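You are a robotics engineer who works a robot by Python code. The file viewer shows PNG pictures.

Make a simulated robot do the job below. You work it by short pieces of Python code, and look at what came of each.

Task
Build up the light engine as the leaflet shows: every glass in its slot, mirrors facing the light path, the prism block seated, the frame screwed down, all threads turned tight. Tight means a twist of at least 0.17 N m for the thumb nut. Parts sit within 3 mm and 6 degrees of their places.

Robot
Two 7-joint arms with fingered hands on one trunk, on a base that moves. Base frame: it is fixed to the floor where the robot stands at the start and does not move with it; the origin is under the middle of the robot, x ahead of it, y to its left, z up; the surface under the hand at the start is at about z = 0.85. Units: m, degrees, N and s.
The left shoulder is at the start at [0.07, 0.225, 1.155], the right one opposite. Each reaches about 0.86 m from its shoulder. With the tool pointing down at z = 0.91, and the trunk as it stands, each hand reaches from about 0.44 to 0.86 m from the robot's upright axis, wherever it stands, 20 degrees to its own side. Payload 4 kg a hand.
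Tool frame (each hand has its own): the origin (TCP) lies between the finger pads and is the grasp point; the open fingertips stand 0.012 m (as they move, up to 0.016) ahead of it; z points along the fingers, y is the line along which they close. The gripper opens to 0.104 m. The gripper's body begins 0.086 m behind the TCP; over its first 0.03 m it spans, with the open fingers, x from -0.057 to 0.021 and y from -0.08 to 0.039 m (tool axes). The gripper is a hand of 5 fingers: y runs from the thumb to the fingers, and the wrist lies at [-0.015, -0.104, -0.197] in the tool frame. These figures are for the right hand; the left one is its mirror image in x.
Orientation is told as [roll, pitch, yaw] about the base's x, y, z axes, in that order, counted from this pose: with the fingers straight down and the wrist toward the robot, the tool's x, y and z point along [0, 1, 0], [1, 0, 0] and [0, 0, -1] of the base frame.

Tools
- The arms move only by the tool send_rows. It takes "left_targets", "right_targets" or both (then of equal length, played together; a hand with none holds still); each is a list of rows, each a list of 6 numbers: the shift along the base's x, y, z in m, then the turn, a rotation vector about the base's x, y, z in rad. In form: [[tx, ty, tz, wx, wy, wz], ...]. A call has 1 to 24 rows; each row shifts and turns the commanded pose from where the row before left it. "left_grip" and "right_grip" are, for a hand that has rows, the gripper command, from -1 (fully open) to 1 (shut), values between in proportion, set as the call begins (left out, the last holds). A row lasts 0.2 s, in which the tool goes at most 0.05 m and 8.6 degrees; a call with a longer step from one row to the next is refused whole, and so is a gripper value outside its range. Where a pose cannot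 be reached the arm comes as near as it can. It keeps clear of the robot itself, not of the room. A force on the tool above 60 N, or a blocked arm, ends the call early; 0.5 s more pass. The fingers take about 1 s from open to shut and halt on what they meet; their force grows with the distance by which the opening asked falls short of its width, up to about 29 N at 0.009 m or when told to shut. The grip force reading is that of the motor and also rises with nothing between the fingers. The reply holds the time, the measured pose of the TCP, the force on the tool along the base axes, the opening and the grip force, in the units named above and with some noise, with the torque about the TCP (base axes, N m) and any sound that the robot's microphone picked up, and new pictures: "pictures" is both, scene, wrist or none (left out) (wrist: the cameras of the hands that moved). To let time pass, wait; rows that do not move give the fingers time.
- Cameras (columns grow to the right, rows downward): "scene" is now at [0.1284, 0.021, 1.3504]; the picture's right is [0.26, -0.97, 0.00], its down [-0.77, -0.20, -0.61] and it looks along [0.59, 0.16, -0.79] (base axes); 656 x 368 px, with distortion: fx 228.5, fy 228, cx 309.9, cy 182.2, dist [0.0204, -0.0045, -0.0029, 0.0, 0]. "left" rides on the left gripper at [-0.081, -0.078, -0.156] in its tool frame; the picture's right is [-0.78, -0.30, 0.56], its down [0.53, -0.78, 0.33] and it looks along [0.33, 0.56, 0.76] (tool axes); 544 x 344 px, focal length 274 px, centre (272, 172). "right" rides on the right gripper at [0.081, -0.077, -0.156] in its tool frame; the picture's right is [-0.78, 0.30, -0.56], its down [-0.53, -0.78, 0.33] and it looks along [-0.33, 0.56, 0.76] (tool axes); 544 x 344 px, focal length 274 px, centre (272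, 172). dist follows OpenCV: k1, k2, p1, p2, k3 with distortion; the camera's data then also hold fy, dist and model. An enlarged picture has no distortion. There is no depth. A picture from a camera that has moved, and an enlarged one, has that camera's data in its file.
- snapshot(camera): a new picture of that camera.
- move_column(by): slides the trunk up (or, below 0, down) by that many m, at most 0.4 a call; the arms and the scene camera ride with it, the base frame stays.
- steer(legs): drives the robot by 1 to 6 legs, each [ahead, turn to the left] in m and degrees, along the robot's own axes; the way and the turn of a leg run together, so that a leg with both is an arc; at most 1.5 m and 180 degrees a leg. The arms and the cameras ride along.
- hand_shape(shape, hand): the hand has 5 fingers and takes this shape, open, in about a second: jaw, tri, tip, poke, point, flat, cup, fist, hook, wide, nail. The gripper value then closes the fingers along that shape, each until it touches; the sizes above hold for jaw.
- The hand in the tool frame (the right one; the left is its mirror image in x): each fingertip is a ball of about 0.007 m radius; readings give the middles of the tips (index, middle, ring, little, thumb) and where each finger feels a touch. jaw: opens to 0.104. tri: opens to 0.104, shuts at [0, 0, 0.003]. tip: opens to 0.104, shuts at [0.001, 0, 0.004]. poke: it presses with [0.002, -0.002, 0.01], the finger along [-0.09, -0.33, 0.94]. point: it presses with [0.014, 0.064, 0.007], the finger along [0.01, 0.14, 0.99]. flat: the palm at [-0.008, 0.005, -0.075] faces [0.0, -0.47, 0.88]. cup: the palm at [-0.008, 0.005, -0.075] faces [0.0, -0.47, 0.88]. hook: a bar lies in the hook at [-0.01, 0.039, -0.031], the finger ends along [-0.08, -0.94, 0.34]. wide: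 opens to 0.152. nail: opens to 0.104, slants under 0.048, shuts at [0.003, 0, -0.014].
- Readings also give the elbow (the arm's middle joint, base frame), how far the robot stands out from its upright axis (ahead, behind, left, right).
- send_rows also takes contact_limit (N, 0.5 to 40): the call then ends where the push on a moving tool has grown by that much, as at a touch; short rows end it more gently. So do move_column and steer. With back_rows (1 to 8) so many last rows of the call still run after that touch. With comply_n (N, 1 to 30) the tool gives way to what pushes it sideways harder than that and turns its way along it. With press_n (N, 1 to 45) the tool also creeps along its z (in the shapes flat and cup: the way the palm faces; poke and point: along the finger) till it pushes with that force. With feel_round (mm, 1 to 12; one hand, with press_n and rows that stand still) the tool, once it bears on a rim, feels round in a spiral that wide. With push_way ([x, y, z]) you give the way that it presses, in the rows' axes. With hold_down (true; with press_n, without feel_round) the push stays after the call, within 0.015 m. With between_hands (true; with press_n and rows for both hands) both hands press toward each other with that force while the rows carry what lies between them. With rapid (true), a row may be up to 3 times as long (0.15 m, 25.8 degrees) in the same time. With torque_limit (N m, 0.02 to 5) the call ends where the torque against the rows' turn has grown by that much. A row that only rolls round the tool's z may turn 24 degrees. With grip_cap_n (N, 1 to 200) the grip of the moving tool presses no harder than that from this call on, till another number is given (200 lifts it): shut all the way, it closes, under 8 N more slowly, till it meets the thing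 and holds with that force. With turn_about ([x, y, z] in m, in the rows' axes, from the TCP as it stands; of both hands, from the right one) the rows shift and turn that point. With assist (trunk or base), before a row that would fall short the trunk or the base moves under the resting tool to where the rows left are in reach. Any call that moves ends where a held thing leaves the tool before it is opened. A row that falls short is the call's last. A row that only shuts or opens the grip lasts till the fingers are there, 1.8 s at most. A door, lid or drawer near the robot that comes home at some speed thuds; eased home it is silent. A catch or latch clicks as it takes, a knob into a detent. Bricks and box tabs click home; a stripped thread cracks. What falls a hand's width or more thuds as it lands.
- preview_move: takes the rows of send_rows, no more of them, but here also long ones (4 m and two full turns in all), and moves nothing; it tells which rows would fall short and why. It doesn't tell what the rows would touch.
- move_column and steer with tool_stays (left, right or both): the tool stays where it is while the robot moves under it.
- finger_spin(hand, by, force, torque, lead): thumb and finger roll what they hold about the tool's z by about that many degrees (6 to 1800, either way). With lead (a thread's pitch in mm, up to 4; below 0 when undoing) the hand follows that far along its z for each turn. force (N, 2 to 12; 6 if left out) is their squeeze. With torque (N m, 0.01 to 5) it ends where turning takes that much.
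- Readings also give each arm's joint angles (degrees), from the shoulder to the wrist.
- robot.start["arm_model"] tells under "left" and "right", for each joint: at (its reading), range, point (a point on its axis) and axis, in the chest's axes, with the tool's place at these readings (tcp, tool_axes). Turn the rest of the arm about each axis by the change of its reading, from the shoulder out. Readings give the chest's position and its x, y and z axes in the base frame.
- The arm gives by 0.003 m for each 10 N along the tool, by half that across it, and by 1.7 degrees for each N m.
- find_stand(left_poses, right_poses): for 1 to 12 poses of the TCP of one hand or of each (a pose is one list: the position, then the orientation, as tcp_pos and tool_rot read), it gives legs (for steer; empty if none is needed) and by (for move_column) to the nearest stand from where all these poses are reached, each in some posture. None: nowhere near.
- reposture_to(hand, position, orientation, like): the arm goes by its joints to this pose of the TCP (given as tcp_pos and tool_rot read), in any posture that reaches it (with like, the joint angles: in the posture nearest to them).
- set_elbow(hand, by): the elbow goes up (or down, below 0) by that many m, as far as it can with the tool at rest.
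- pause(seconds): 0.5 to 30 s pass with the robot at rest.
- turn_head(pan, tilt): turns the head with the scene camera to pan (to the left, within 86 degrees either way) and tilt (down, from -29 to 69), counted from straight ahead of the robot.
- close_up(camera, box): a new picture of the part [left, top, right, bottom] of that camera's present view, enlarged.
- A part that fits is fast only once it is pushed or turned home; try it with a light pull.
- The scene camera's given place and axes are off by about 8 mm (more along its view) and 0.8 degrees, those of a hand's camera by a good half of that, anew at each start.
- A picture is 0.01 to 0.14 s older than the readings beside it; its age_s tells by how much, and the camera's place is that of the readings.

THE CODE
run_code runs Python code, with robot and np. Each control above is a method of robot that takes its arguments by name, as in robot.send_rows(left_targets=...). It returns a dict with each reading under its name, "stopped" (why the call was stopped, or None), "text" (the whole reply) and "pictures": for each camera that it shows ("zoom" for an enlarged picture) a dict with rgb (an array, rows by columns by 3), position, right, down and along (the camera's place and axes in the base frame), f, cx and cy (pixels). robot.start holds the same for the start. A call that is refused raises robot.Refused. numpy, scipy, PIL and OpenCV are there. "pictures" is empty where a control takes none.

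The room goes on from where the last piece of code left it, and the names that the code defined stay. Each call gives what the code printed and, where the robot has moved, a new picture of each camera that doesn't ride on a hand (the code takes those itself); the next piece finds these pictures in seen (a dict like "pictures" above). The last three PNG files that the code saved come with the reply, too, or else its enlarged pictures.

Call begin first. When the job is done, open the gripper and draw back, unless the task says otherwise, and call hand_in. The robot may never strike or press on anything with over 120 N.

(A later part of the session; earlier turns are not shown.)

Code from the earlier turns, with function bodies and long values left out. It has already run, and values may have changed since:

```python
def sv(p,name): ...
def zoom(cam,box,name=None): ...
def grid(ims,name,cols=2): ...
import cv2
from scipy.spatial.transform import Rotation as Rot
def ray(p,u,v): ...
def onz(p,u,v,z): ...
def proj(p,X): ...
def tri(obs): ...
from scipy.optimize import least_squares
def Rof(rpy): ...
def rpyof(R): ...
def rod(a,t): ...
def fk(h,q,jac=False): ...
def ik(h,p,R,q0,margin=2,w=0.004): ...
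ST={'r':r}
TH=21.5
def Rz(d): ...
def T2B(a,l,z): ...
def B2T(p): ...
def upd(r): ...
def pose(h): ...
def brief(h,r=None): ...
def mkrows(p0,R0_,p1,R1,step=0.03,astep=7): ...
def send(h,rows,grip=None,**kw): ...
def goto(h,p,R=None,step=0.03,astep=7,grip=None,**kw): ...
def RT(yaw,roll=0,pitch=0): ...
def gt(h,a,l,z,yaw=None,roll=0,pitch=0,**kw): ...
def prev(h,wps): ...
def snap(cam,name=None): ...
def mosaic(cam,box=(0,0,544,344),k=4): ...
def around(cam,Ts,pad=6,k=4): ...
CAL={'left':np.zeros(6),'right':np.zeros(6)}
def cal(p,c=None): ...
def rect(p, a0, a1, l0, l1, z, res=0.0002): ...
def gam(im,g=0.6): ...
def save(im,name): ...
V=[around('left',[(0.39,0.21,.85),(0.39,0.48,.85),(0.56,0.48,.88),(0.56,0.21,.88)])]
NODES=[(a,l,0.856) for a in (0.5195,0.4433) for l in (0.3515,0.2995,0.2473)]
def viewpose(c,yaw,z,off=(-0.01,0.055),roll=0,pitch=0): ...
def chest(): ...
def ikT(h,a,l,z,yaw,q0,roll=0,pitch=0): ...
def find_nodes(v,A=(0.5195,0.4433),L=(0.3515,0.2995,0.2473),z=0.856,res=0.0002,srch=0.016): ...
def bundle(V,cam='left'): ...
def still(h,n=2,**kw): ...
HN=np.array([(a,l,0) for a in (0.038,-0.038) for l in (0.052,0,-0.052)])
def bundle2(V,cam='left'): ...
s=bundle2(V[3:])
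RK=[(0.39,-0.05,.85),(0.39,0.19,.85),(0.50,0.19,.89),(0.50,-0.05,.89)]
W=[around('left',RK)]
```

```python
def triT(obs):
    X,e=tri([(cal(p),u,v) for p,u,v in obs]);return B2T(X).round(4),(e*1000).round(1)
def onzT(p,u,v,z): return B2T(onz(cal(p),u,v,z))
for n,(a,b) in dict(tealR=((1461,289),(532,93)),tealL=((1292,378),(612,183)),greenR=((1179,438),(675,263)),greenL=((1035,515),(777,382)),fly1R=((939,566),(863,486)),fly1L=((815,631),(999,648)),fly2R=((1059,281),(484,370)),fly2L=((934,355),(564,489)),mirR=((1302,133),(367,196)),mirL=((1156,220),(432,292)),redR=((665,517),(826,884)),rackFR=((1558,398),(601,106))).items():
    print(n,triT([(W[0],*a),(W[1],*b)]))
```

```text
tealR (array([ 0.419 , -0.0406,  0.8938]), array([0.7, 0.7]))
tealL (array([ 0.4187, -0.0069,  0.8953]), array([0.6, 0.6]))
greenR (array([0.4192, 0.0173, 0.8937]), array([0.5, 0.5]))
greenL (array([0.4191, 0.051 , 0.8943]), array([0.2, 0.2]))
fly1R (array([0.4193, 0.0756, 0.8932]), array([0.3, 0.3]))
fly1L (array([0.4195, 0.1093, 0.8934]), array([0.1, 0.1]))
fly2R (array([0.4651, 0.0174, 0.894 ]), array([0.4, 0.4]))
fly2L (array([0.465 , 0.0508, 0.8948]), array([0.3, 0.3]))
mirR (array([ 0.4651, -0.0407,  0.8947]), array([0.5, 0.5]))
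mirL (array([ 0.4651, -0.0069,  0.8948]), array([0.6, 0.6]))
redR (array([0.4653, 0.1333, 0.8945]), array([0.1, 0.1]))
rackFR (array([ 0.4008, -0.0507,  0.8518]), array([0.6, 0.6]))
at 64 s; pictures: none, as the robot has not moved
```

```python
def rectp(p,o,eu,ev,u0,u1,v0,v1,res=0.0001,ticks=0.005):
    # plane in table coords; picture right = eu, up = ev
    p=cal(p)
    U=np.arange(u0,u1,res);Vv=np.arange(v1,v0,-res)
    UU,VV=np.meshgrid(U,Vv)
    X=(np.array(o)+UU[...,None]*np.array(eu)+VV[...,None]*np.array(ev)).reshape(-1,3)@Rz(TH).T
    uv=proj(p,X).reshape(len(Vv),len(U),2).astype(np.float32)-0.5
    im=gam(cv2.remap(p['rgb'],uv[...,0],uv[...,1],cv2.INTER_CUBIC),0.7).copy()
    if ticks:
        for u in np.arange(np.ceil(u0/ticks),u1/ticks)*ticks:
            for v in np.arange(np.ceil(v0/ticks),v1/ticks)*ticks:
                c=(int(round((u-u0)/res)),int(round((v1-v)/res)))
                cv2.circle(im,c,1,(255,0,0) if abs(u)>1e-9 and abs(v)>1e-9 else (255,255,0),-1)
    return im
ims=[rectp(W[0],(0.4177,l,0.85),(0,-1,0),(0,0,1),-0.03,0.03,-0.003,0.05) for l in (-0.0238,0.0342,0.0924)]
ims+=[rectp(W[1],(a,l,0.894),(0,-1,0),(1,0,0),-0.03,0.03,-0.026,0.026) for a,l in ((0.419,0.0342),(0.419,0.0924),(0.465,0.0342))]
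grid(ims,'a.png',3)
ims=[rectp(v,(0.5114,0.2955+0.052,z),(0,-1,0),(1,0,0),-0.03,0.03,-0.026,0.026) for z in (0.872,0.876) for v in (V[3],V[4],V[7])]
grid(ims,'b.png',3)
```

```text
at 64 s; pictures: a.png, b.png
```

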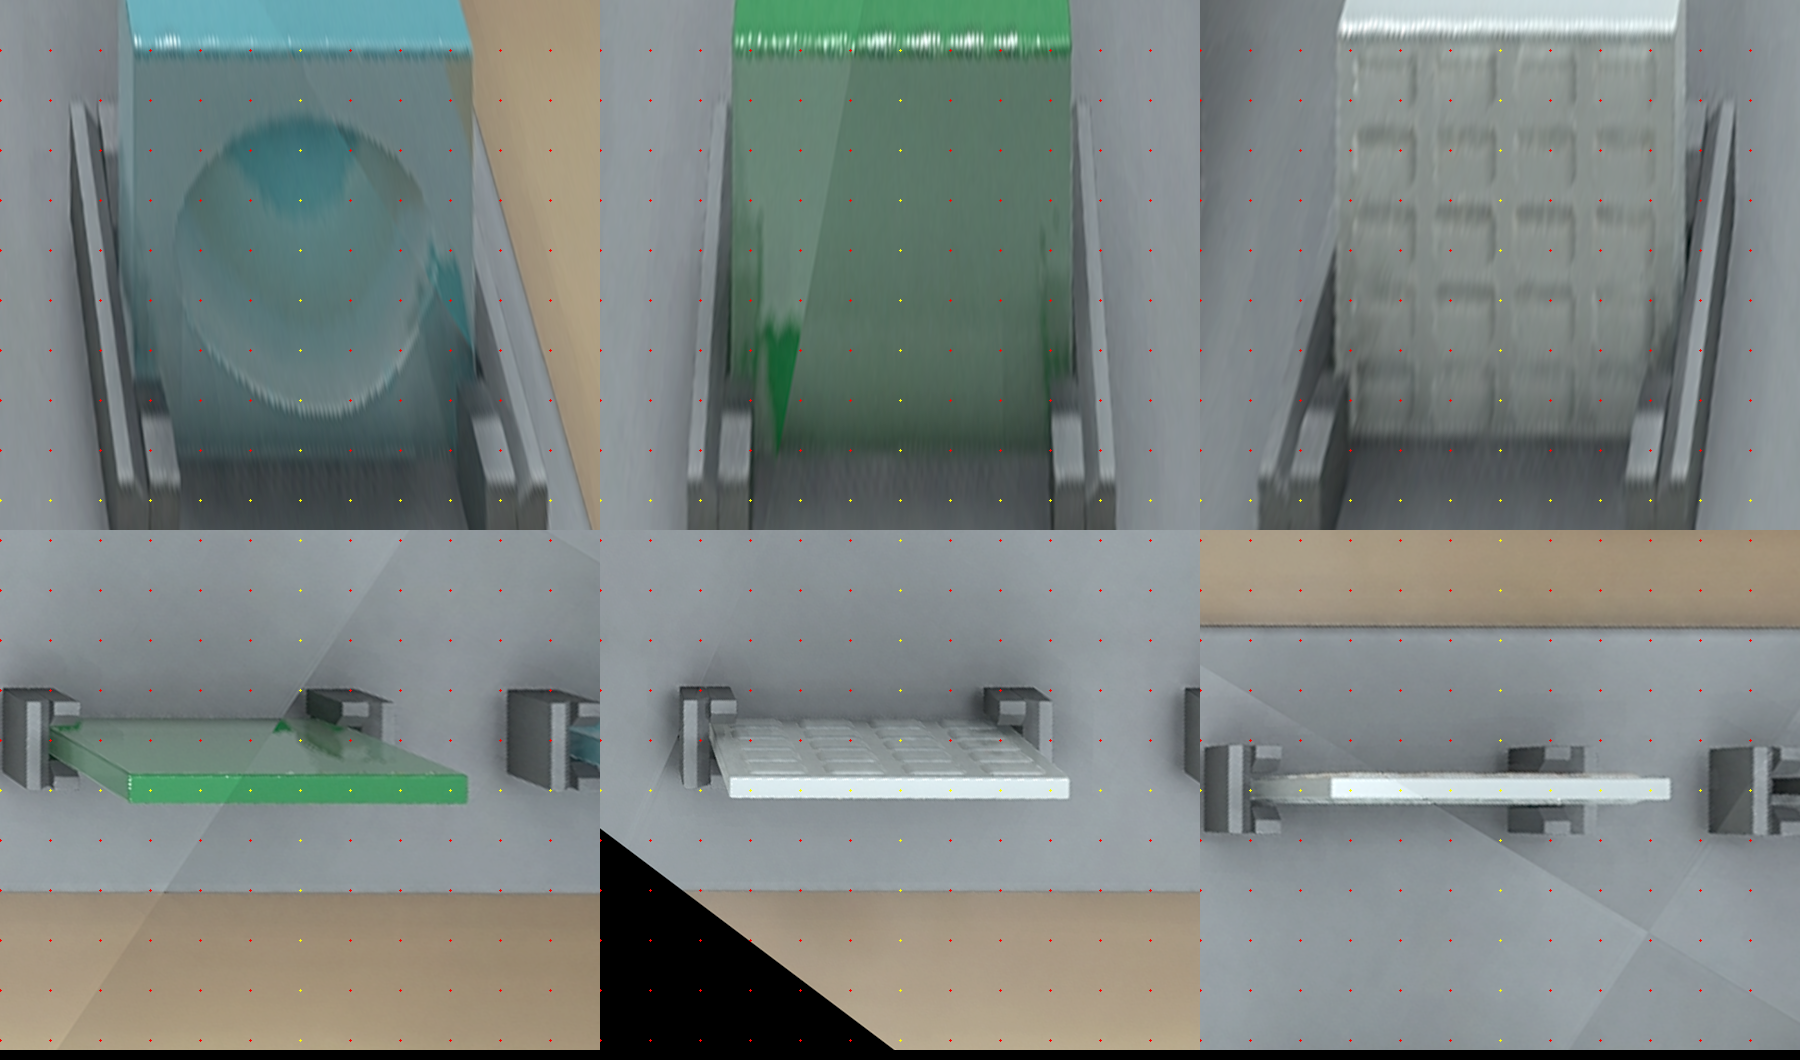

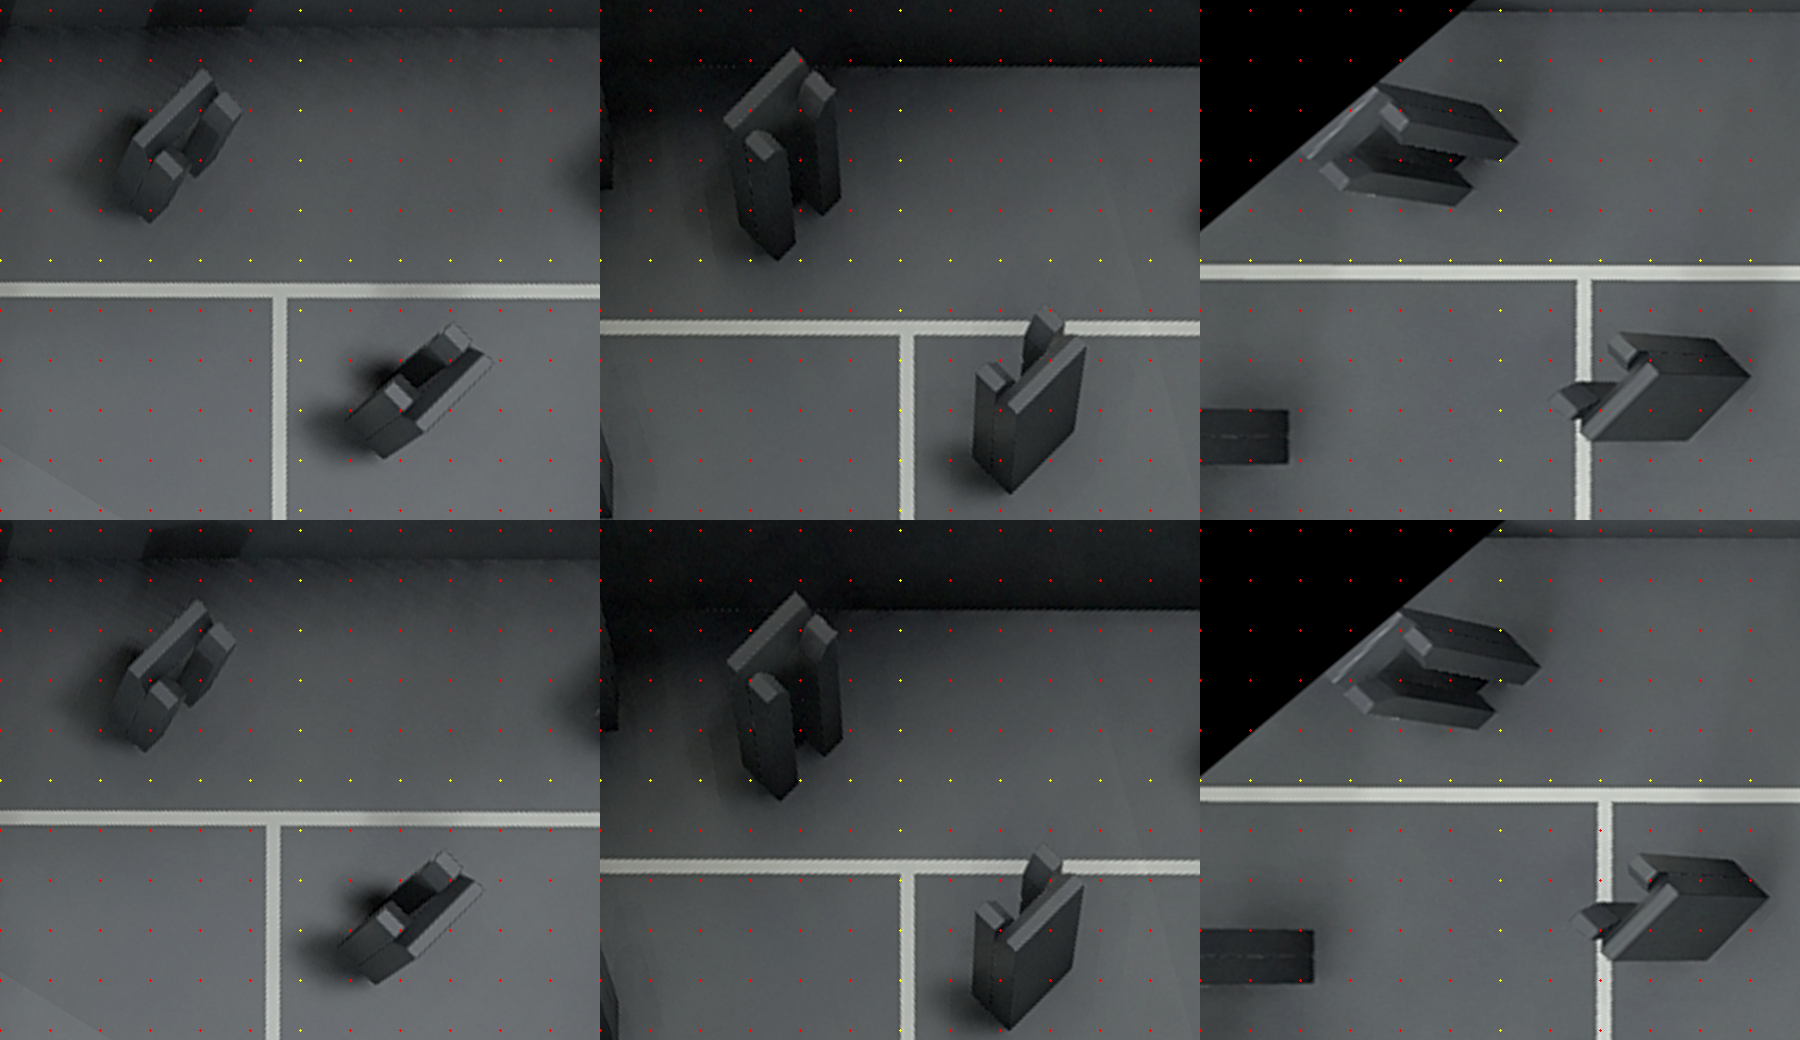

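```python
HB=[(0.39,0.21,.85),(0.39,0.48,.85),(0.56,0.48,.88),(0.56,0.21,.88)]
gt('left',0.50,0.25,1.0,-45);gt('left',0.53,0.46,0.98,-20);still('left');brief('left')
U=[around('left',HB)]
save(gam(U[0]['rgb'],0.6),'a.png')
save(rectp(U[0],(0.5114,0.3475,0.858),(0,-1,0),(1,0,0),-0.11,0.14,-0.11,0.04,res=0.00015),'b.png')
print(B2T(cal(U[0])['position']))
```

```text
left T [0.5309 0.4601 0.9797] rpyT [ -0.4   0.5 -20.2] F [ 0.1 -0.4  0.6] w 0.1016 gf 0.1 q [94.6, 74.6, -92.8, 82.8, 99.6, -56.1, -14.0] | stop: None []
[0.4241 0.408  1.1395]
at 68 s; pictures: scene, a.png, b.png
```

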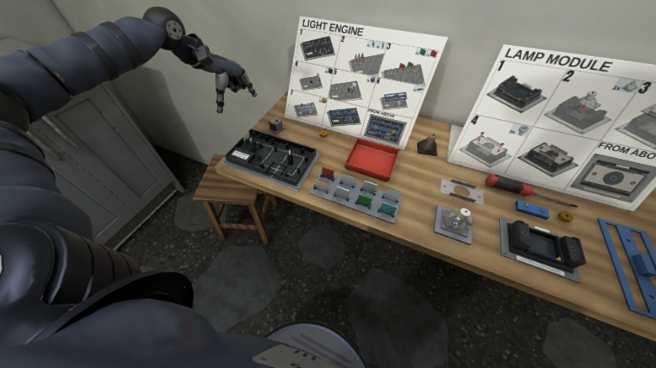

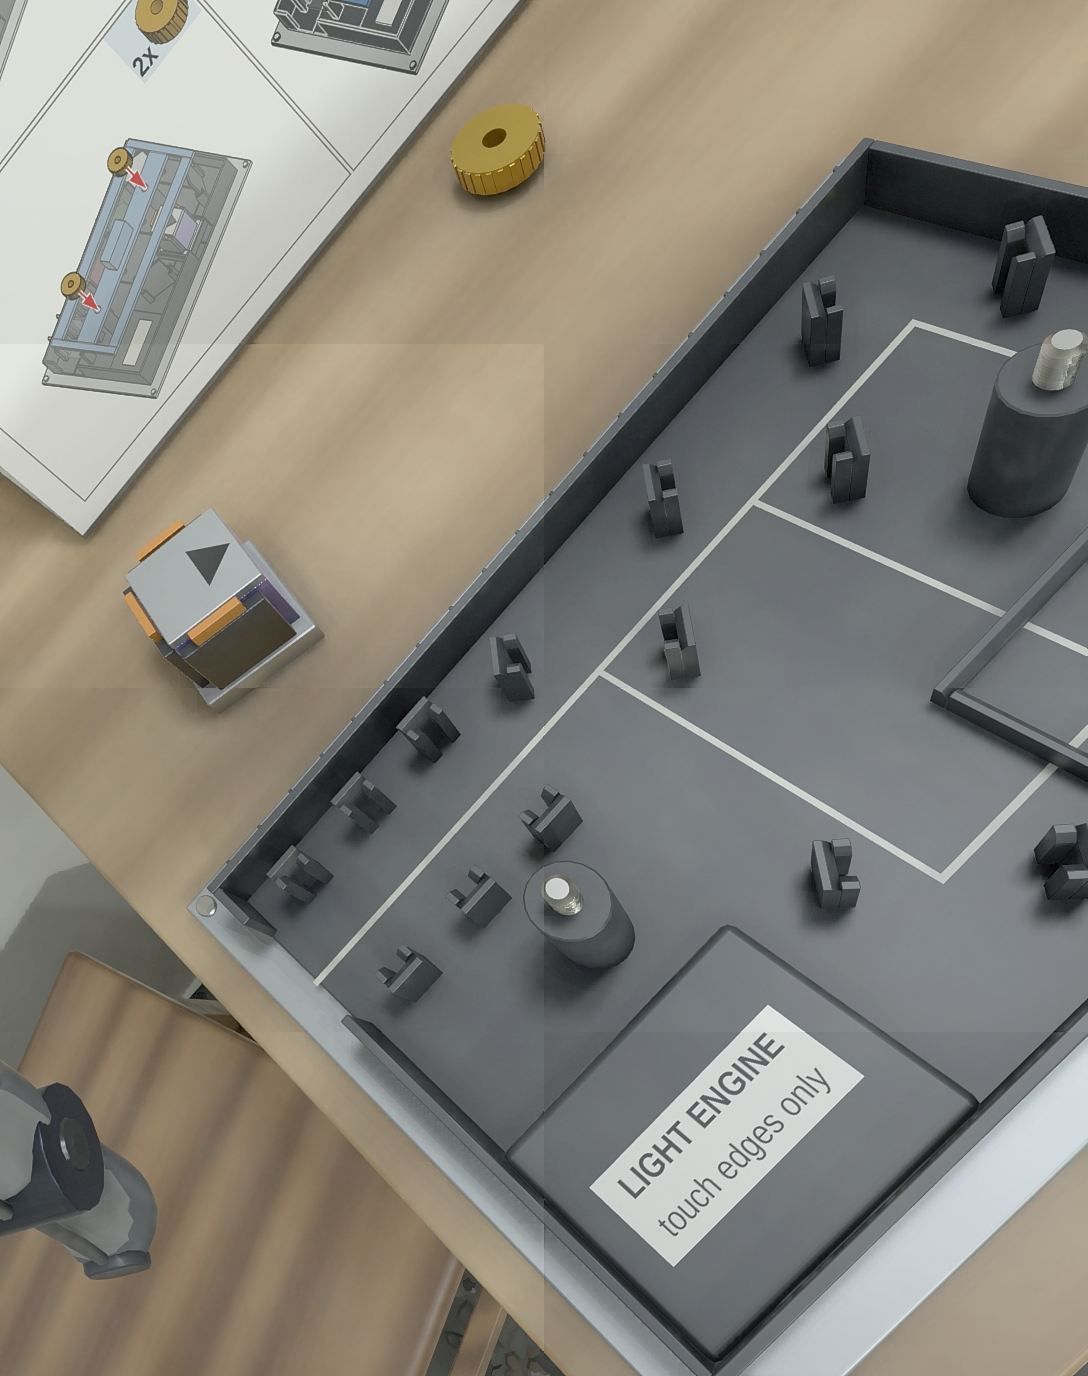

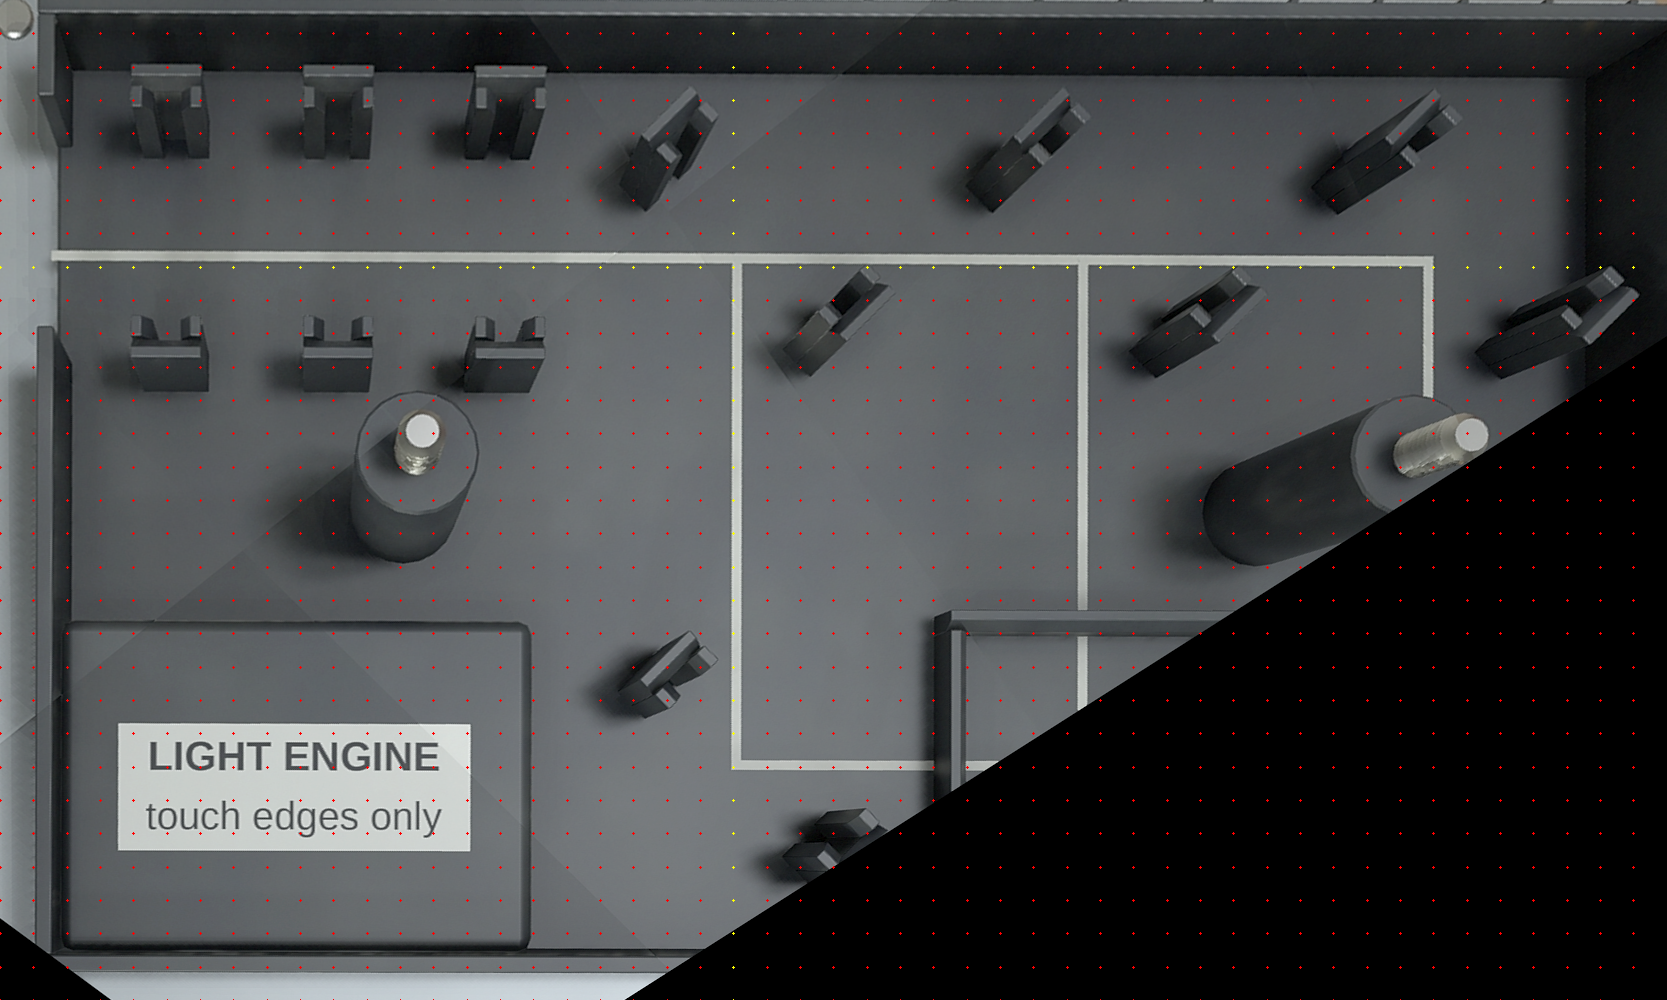

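```python
def gw(w): return 1-2*w/0.104
def fine(h,a,l,z,yaw,roll=0,pitch=0,n=3,tol=0.0004,**kw):
    for i in range(n):
        r=gt(h,a,l,z,yaw,roll,pitch,**kw)
        if r['stopped']: return r
        r=still(h)
        p,R=pose(h);e=B2T(p)-np.array([a,l,z]);ea=np.degrees(np.linalg.norm(Rot.from_matrix(R@RT(yaw,roll,pitch).T).as_rotvec()))
        if np.abs(e).max()<tol and ea<0.35: break
    return r
def szoom(T,half=30,name=None):
    p=snap('scene');u,v=proj(p,T2B(*T))[0]
    return zoom('scene',[max(0,u-half*1.78),max(0,v-half),min(656,u+half*1.78),min(368,v+half)],name)
gt('left',0.47,0.27,0.99,-60);gt('left',0.4193,0.0924,0.97,-90,grip=gw(0.042))
fine('left',0.4193,0.0924,0.925,-90);brief('left');print(ST['r']['left_fingertips'])
r=upd(robot.turn_head(pan=15,tilt=52))
szoom((0.4193,0.0924,0.92),32,'a.png')
m=mosaic('left',(170,120,400,330));save(gam(m['rgb'],0.7),'b.png')
```

```text
left T [0.4185 0.0933 0.9267] rpyT [  0.   -0.1 -90. ] F [-0.3 -0.7 -0.2] w 0.0412 gf 0.0 q [88.3, 47.5, -94.5, 106.5, 109.5, -53.9, -38.6] | stop: None []
[[-0.0004, 0.028, 0.004], [0.0094, -0.0043, -0.0472], [0.0244, -0.0072, -0.0551], [0.0366, -0.0073, -0.0622], [0.0001, -0.0287, 0.0032]]
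at 77 s; pictures: scene, a.png, b.png
```

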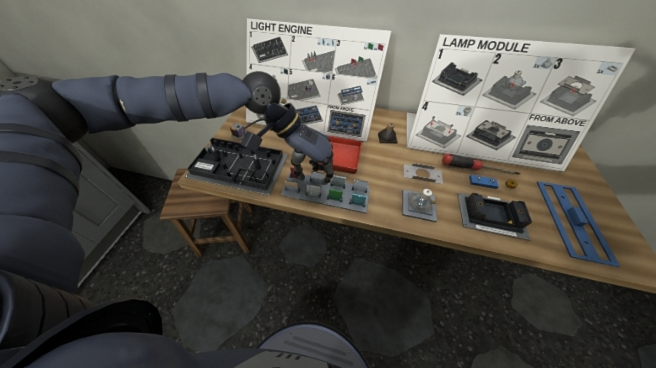

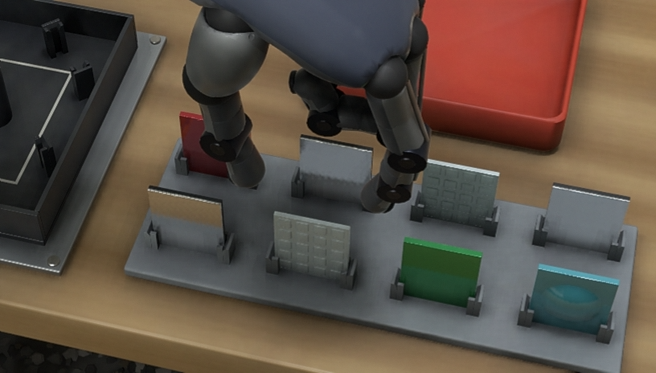

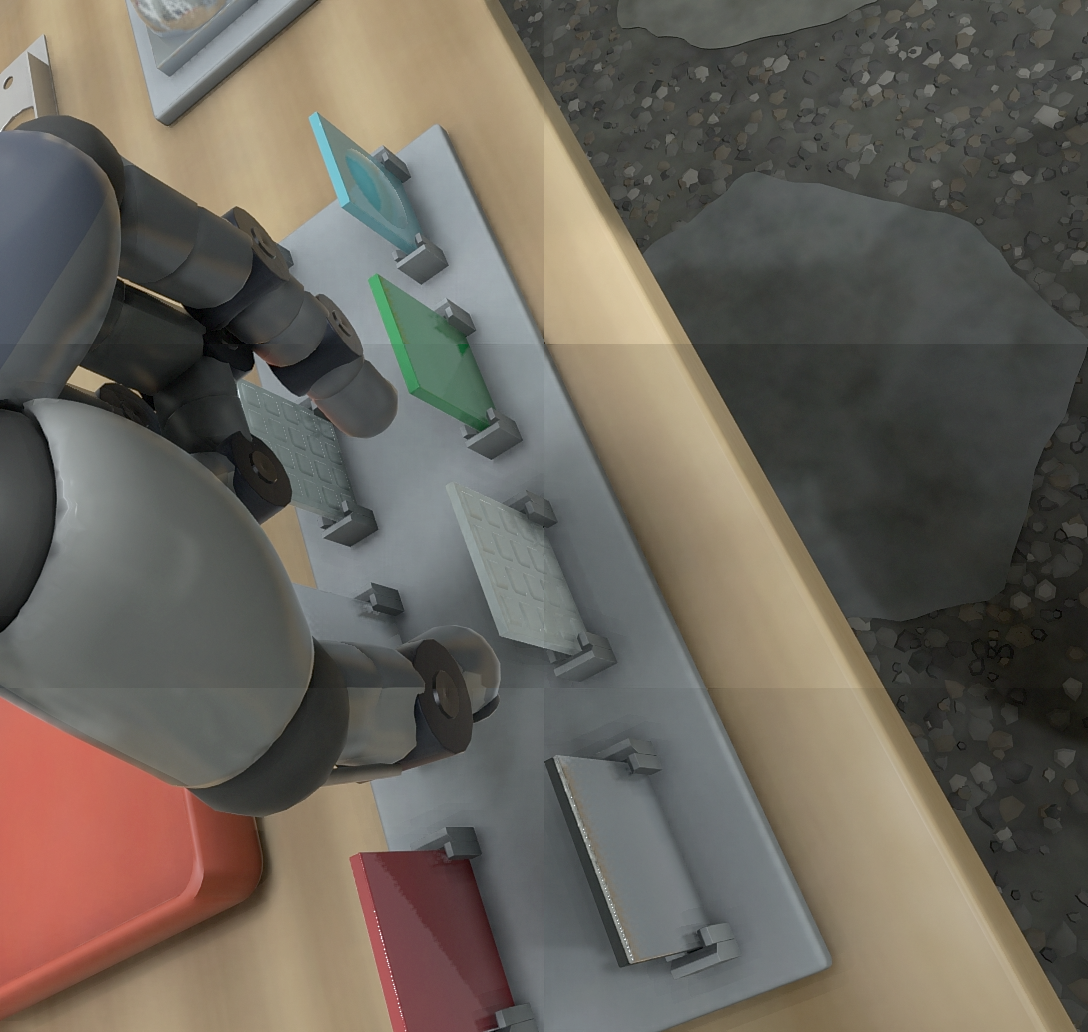

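```python
def overlay(p,segs=(),balls=(),g=0.7,crop=None,scale=1):
    q=cal(p);im=gam(p['rgb'],g)
    im=cv2.resize(im,None,fx=scale,fy=scale,interpolation=cv2.INTER_CUBIC)
    S=16
    for P,col in segs:
        uv=(proj(q,P)*scale-0.5)*S
        cv2.polylines(im,[np.round(uv).astype(np.int32)],False,col,1,cv2.LINE_AA,4)
    for c,rad,col in balls:
        uv=proj(q,c)[0]*scale-0.5;d=(np.array(c)-q['position'])@q['along']
        cv2.circle(im,tuple(np.round(uv*S).astype(int).tolist()),int(rad/d*q['f']*scale*S),col,1,cv2.LINE_AA,4)
    if crop is not None:
        c,hw,hh=crop;u,v=(proj(q,c)[0]*scale).astype(int)
        im=im[max(0,v-hh):v+hh,max(0,u-hw):u+hw]
    return im
def tips(h):
    p,R=pose(h);return [p+R@np.array(t) for t in ST['r'][h+'_fingertips']]
def gbox(c,yawdir,w=0.034,hgt=0.04,t=0.003,R=None):
    # c: top centre, table coords; yawdir: direction of the width in table frame (deg from +a)
    R=Rz(yawdir) if R is None else R
    P=lambda x,y,z:Rz(TH)@(np.array(c)+R@np.array([x*w/2,y*t/2,-z*hgt]))
    L=[[P(-1,y,0),P(1,y,0),P(1,y,1),P(-1,y,1),P(-1,y,0)] for y in (-1,1)]
    L+=[[P(x,-1,z),P(x,1,z)] for x in (-1,1) for z in (0,1)]
    return [np.array(x) for x in L]
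tp=tips('left')
save(overlay(m,[(s,(255,0,255)) for l in (0.0924,0.0342,0.1503) for s in gbox((0.4191,l,0.894),90)],[(tp[0],0.007,(0,255,0)),(tp[4],0.007,(0,255,0))],crop=(pose('left')[0],600,500),scale=2),'a.png')
for d in ([0,0,0],[0,0,0.001],[0,0,0.001],[0,0,0],[0,0,-0.001],[0,0,-0.001],[0.001,0,0],[0,0,0],[-0.001,0,0]):
    r=send('left',[list(Rz(TH)@np.array(d))+[0,0,0]]); print(d,B2T(r['left_tcp_pos']),r['left_tool_rot'],r['left_joint angles'],r['time'])
```

```text
[0, 0, 0] [0.4185 0.0933 0.9267] [0.0, -0.1, -68.5] [88.3, 47.5, -94.5, 106.5, 109.5, -53.9, -38.6] 77.1
[0, 0, 0.001] [0.418  0.0912 0.928 ] [0.0, -0.1, -68.5] [88.4, 47.6, -94.5, 106.8, 109.4, -54.0, -38.4] 77.6
[0, 0, 0.001] [0.4183 0.0923 0.9275] [0.0, -0.1, -68.4] [88.5, 47.6, -94.4, 106.8, 109.5, -54.1, -38.3] 78.1
[0, 0, 0] [0.4183 0.0923 0.9275] [0.0, -0.1, -68.4] [88.5, 47.6, -94.4, 106.7, 109.5, -54.1, -38.3] 78.4
[0, 0, -0.001] [0.4178 0.0926 0.9264] [0.0, -0.1, -68.5] [88.3, 47.7, -94.4, 106.7, 109.4, -54.0, -38.5] 78.9
[0, 0, -0.001] [0.4179 0.0927 0.9263] [0.0, -0.1, -68.5] [88.3, 47.7, -94.4, 106.7, 109.4, -54.0, -38.5] 79.2
[0.001, 0, 0] [0.4189 0.0936 0.9265] [0.0, -0.1, -68.4] [88.2, 47.6, -94.3, 106.5, 109.5, -54.1, -38.7] 79.7
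[0, 0, 0] [0.4189 0.0935 0.9265] [0.0, -0.1, -68.4] [88.2, 47.6, -94.3, 106.5, 109.5, -54.1, -38.7] 80.0
[-0.001, 0, 0] [0.4186 0.0925 0.9263] [0.0, -0.1, -68.5] [88.2, 47.6, -94.4, 106.7, 109.4, -54.0, -38.5] 80.6
at 81 s; pictures: scene, a.png
```

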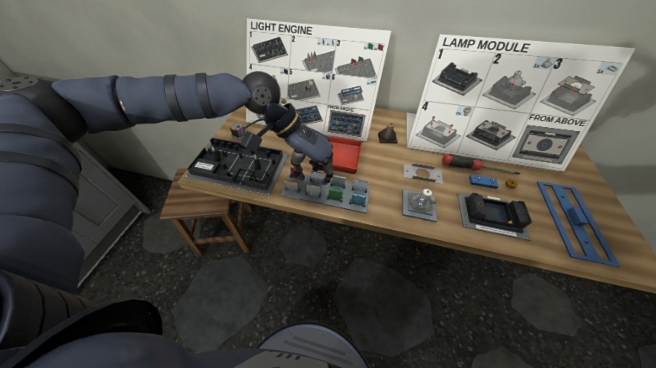

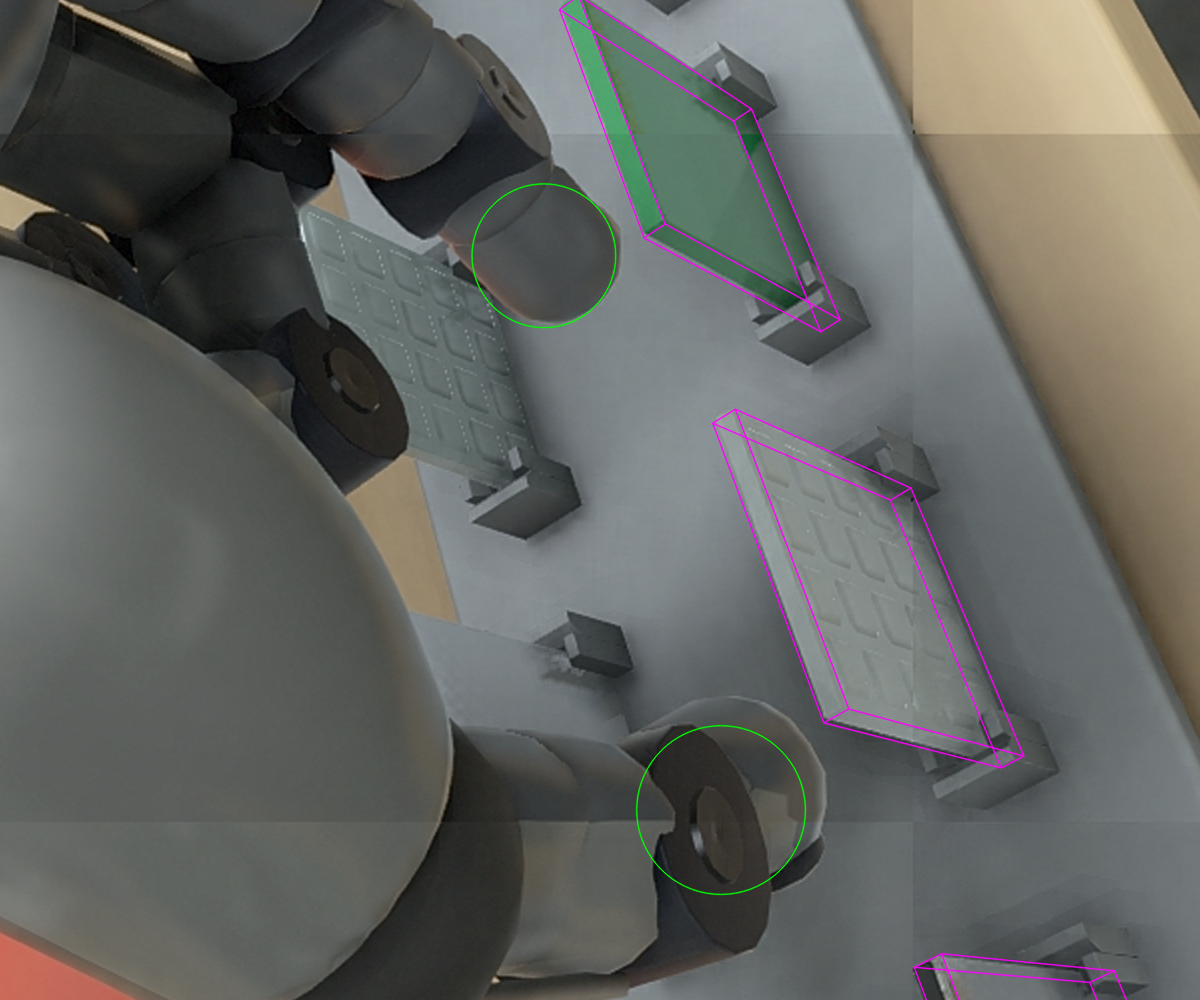

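```python
def err(h,tgt,R):
    p,Rc=pose(h);return T2B(*tgt)-p,Rot.from_matrix(R@Rc.T).as_rotvec()
def servo(h,tgt,R,tol=(0.0004,0.0004,0.0008),n=10,atol=0.35,gain=0.6,verbose=False,**kw):
    for i in range(n):
        e,w=err(h,tgt,R);eT=B2T(e)
        if verbose: print('   e',(eT*1000).round(1),np.degrees(w).round(2))
        if (np.abs(eT)<=np.array(tol)).all() and np.degrees(np.linalg.norm(w))<atol: return True
        g=gain if np.linalg.norm(e)<0.003 else 0.9
        k=int(np.ceil(max(np.linalg.norm(e)/0.01,np.degrees(np.linalg.norm(w))/4)))
        r=send(h,[np.r_[e*g,w*(gain if np.linalg.norm(w)<0.02 else 0.9)]/k]*k+[[0]*6],**kw)
        if r['stopped']: print('servo stop',r['stopped']);return False
    print('servo not converged',(B2T(err(h,tgt,R)[0])*1000).round(1));return False
def descend(h,a,l,z,R,dz=0.003,gain=0.6,lim=3,log=True,**kw):
    z0=B2T(pose(h)[0])[2];n=max(1,int(np.ceil(abs(z-z0)/dz)));out=[]
    for i in range(n):
        zt=z0+(z-z0)*(i+1)/n
        e,w=err(h,(a,l,zt),R);e[:2]*=gain
        r=send(h,[np.r_[e,w*gain*0.7]],**(dict(contact_limit=lim) if lim else {}),**kw)
        T=B2T(r[h+'_tcp_pos']);F=B2T(r[h+'_ft_force'])
        out.append('z%.4f(%+.1f,%+.1f)F%s'%(T[2],(T[0]-a)*1000,(T[1]-l)*1000,F.round(1)))
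        if r['stopped']:
            print('descend stop:',r['stopped']);break
    if log: print('\n'.join(out))
    return r
still('left',3,grip=gw(0.040));brief('left');print(ST['r']['left_fingertips'])
Rp=RT(-90)
descend('left',0.4191,0.0926,0.907,Rp,dz=0.005)
servo('left',(0.4191,0.0926,0.907),Rp,verbose=True)
descend('left',0.4191,0.0926,0.8926,Rp)
servo('left',(0.4191,0.0926,0.8926),Rp,verbose=True,tol=(0.0004,0.0008,0.0008))
brief('left')
def look(h='left',box=(204,150,340,322),k=4): return mosaic(h,box,k)
m=mosaic('left',(170,140,400,310))
tp=tips('left')
save(overlay(m,[(s,(255,0,255)) for l in (0.0924,) for s in gbox((0.4191,l,0.894),90)],[(tp[0],0.007,(0,255,0)),(tp[4],0.0085,(0,255,0))],crop=(pose('left')[0],500,400),scale=2),'a.png')
szoom((0.4193,0.0924,0.89),22,'b.png');
```

```text
left T [0.4188 0.0923 0.9262] rpyT [  0.   -0.1 -90. ] F [-0.6 -0.4  1. ] w 0.0403 gf 0.0 q [88.2, 47.6, -94.4, 106.6, 109.4, -54.0, -38.5] | stop: None []
[[-0.0009, 0.0272, 0.0036], [0.0094, -0.0043, -0.0472], [0.0244, -0.0072, -0.0551], [0.0366, -0.0073, -0.0622], [-0.0002, -0.0285, 0.0023]]
z0.9210(-0.6,+0.4)F[0.4 0.4 0.3]
z0.9165(+0.8,-0.1)F[-0.2 -0.1  0.4]
z0.9112(-1.3,+0.6)F[-0.5 -0.8  0.1]
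z0.9079(+1.2,+0.9)F[-0.4  0.8  0. ]
   e [-1.2 -0.9 -0.9] [ 0.04 -0.09  0.  ]
   e [2.1 0.1 0.1] [ 0.04 -0.09 -0.1 ]
   e [-0.7  0.4 -0.2] [ 0.04 -0.09 -0.1 ]
   e [ 0.7  0.2 -0.2] [-0.24  0.34 -0.1 ]
   e [-0.5  0.9  0.3] [-0.06 -0.13 -0.  ]
   e [-0.   0.5  1.3] [-0.06 -0.13 -0.  ]
   e [ 2.1 -0.7  0.3] [-0.06 -0.13 -0.1 ]
   e [ 0.3 -0.1 -1.5] [-0.06 -0.13 -0.1 ]
   e [-1.4  0.2 -0.1] [-0.24  0.34  0.5 ]
   e [-1.4  0.5 -0. ] [0.59 0.13 0.  ]
servo not converged [-0.5 -0.8 -0. ]
z0.9053(-0.4,+0.5)F[ 0.6 -0.7 -0.1]
z0.9003(-0.3,-0.9)F[ 0.2  0.1 -0.9]
z0.8981(-0.1,-0.3)F[ 0.2  0.5 -0.3]
z0.8973(+0.6,-0.9)F[0.1 0.7 0.4]
z0.8921(-0.0,+1.2)F[ 0.4 -1.  -0.2]
   e [ 0.  -1.2  0.5] [0. 0. 0.]
   e [-0.2 -1.   0.8] [0. 0. 0.]
   e [ 0.3 -0.9  0.7] [0. 0. 0.]
   e [-0.3  0.3 -0. ] [0. 0. 0.]
left T [0.4194 0.0923 0.8926] rpyT [  0.   0. -90.] F [ 0.2 -0.4  0.5] w 0.0403 gf 0.1 q [85.1, 46.9, -95.8, 105.5, 107.3, -51.3, -39.9] | stop: None []
at 94 s; pictures: scene, a.png, b.png
```

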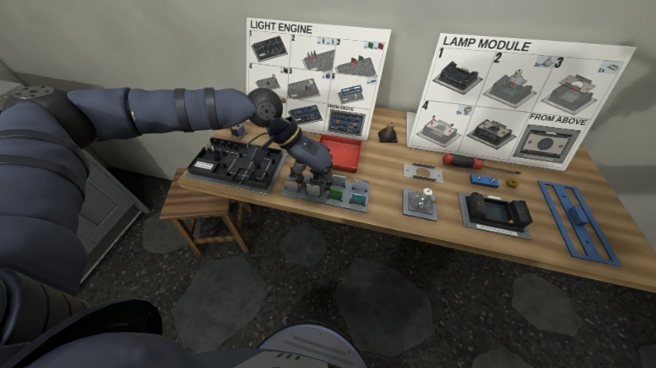

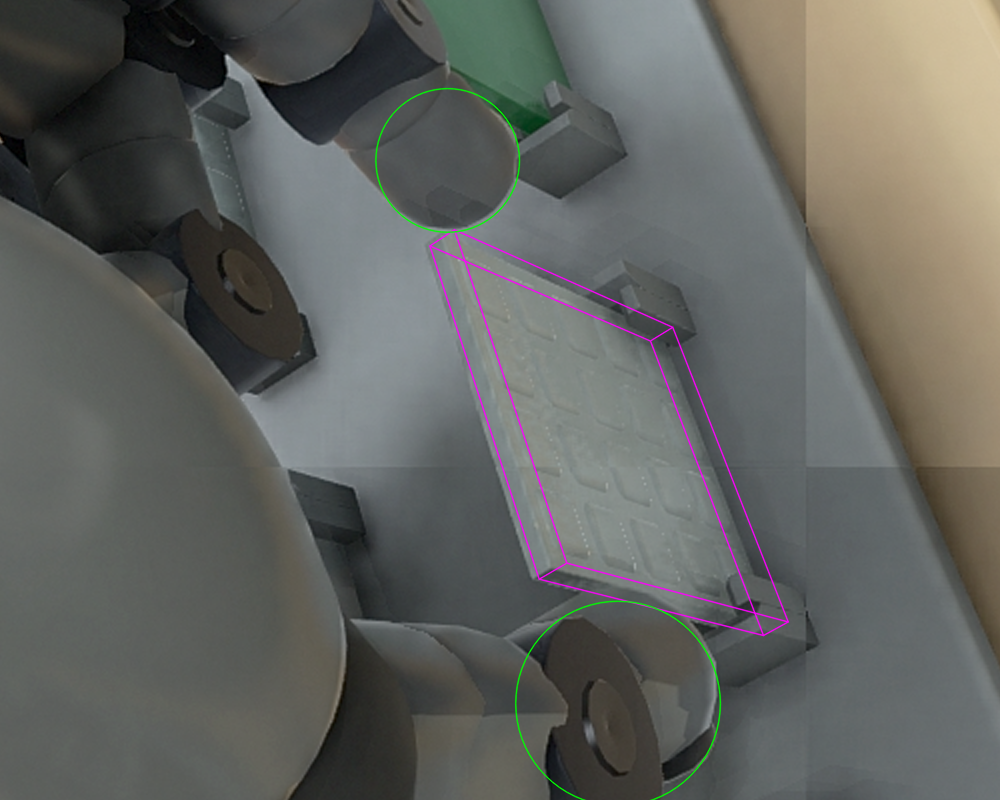

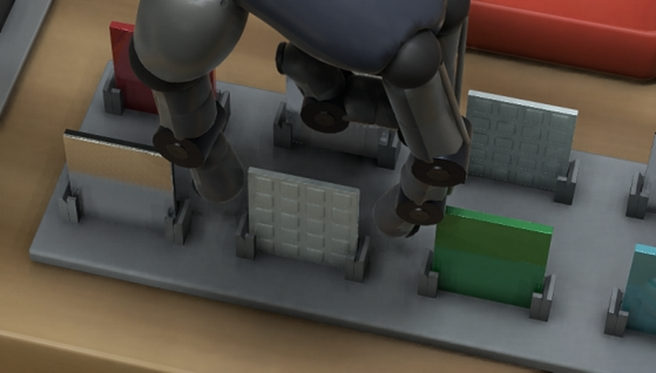

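```python
r=send('left',[[0]*6]*4,grip=1,grip_cap_n=5);print(r['text'][:700])
m=mosaic('left',(204,140,340,310));tp=tips('left')
save(overlay(m,[(s,(255,0,255)) for l in (0.0924,) for s in gbox((0.4191,l,0.894),90)],[(tp[0],0.007,(0,255,0)),(tp[4],0.0085,(0,255,0))],crop=(pose('left')[0],500,400),scale=2),'a.png')
szoom((0.4193,0.0924,0.89),22,'b.png');
```

```text
time: 95.3
left_tcp_pos: [0.3562, 0.2396, 0.8927]
left_tool_rot: [0.0, 0.0, -68.5]
left_ft_force: [0.0, -0.3, 0.3]
left_mean force: [0.15, 0.12, 0.15]
left_wrist_torque: [0.01, -0.01, 0.01]
left_grip_width: 0.0277
left_finger_force: 5.1
left_shape: tip
left_fingertips: [[-0.0011, 0.0214, 0.0043], [0.009, -0.0029, -0.0564], [0.0248, -0.0056, -0.0626], [0.0364, -0.0083, -0.0687], [-0.0004, -0.0242, 0.0036]]
left_touch: [[0.0, 0.0168, 0.0044], -, -, -, [0.0003, -0.0184, 0.0032]]
left_joint angles: [85.1, 46.9, -95.8, 105.5, 107.3, -51.3, -39.9]
left_elbow: [0.0802, 0.5152, 1.1369]
right_tcp_pos: [0.5841, -0.2555, 1.1197]
right_tool_rot: [0.2, 0.0, -8.4]
right_ft_force: [-0.6, 0.6, -0.1]
right_m
at 95 s; pictures: scene, a.png, b.png
```

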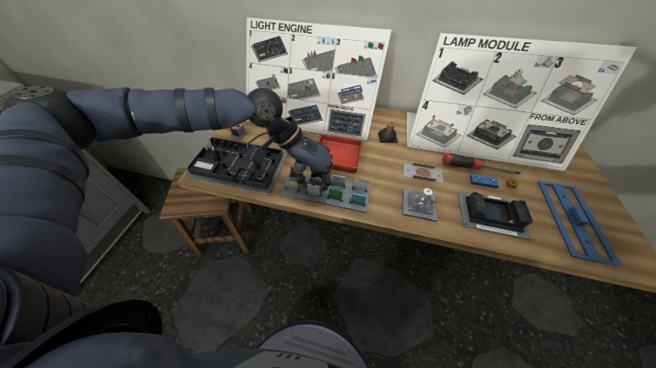

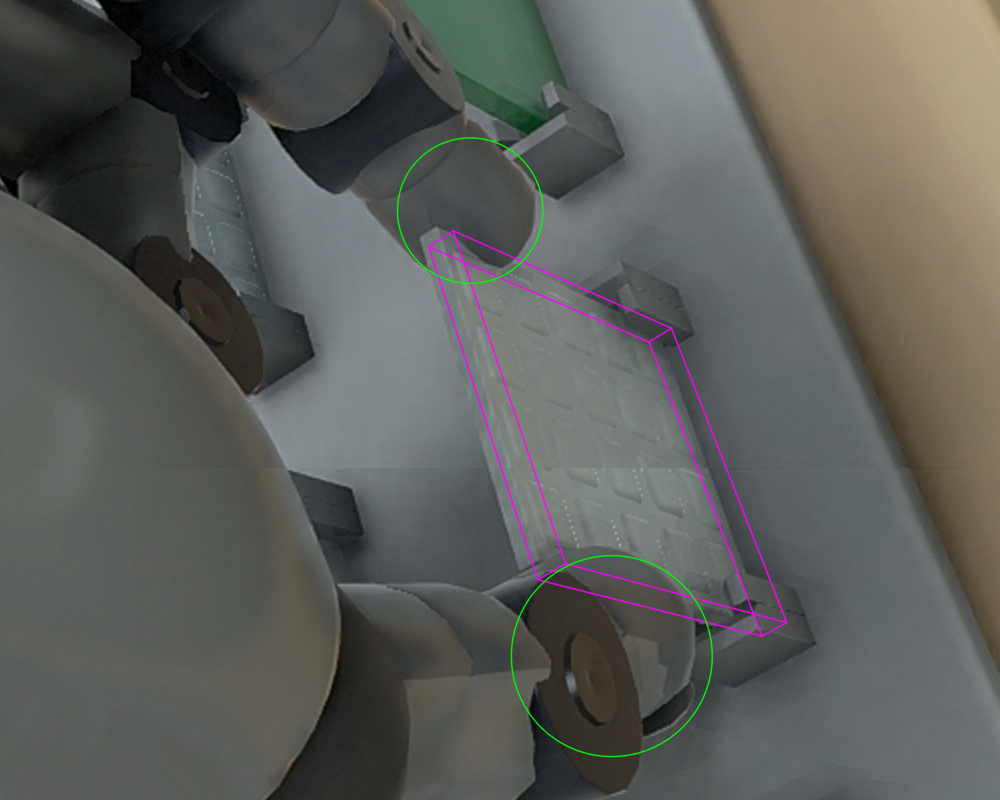

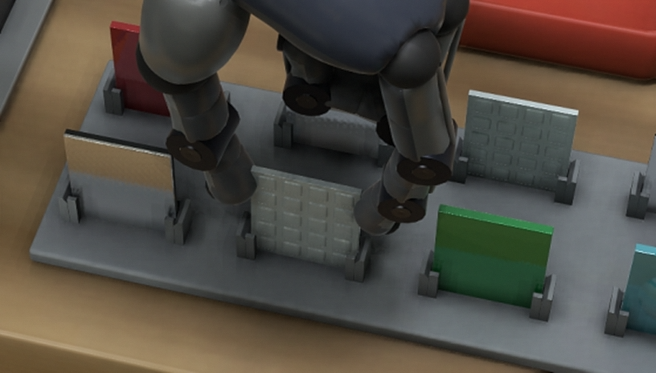

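```python
r=send('left',[[0,0,0.002,0,0,0]]*7+[[0,0,0.008,0,0,0]]*5+[[0]*6]);brief('left');print(r.get('left_touch'))
def toolbox(h,c=(0,0,-0.0014),rx=0,ry=0,rz=0,t=0.003):
    p,R=pose(h);Q=Rot.from_euler('xyz',[rx,ry,rz],degrees=True).as_matrix()
    P=lambda y,x,z:p+R@(np.array(c)+Q@np.array([x*t/2,y*0.017,z*0.04]))
    L=[[P(-1,y,0),P(1,y,0),P(1,y,1),P(-1,y,1),P(-1,y,0)] for y in (-1,1)]
    L+=[[P(x,-1,z),P(x,1,z)] for x in (-1,1) for z in (0,1)]
    return [np.array(x) for x in L]
m=mosaic('left',(240,165,330,279),k=6) if False else mosaic('left',(220,140,356,310))
save(overlay(m,[(s,(255,0,255)) for s in toolbox('left')],crop=(pose('left')[0]+[0,0,-0.015],500,400),scale=3),'a.png')
szoom(B2T(pose('left')[0]),22,'b.png');
```

```text
left T [0.4205 0.092  0.946 ] rpyT [ -0.1   0.  -90. ] F [0.5 0.5 0.4] w 0.0287 gf 4.7 q [89.7, 47.5, -93.3, 106.6, 110.5, -55.7, -37.7] | stop: None ['left_touch: [[0.0, 0.0159, 0.004], -, -, -, [0.0001, -0.0178, 0.0029]]']
[[0.0, 0.0159, 0.004], None, None, None, [0.0001, -0.0178, 0.0029]]
at 98 s; pictures: scene, a.png, b.png
```

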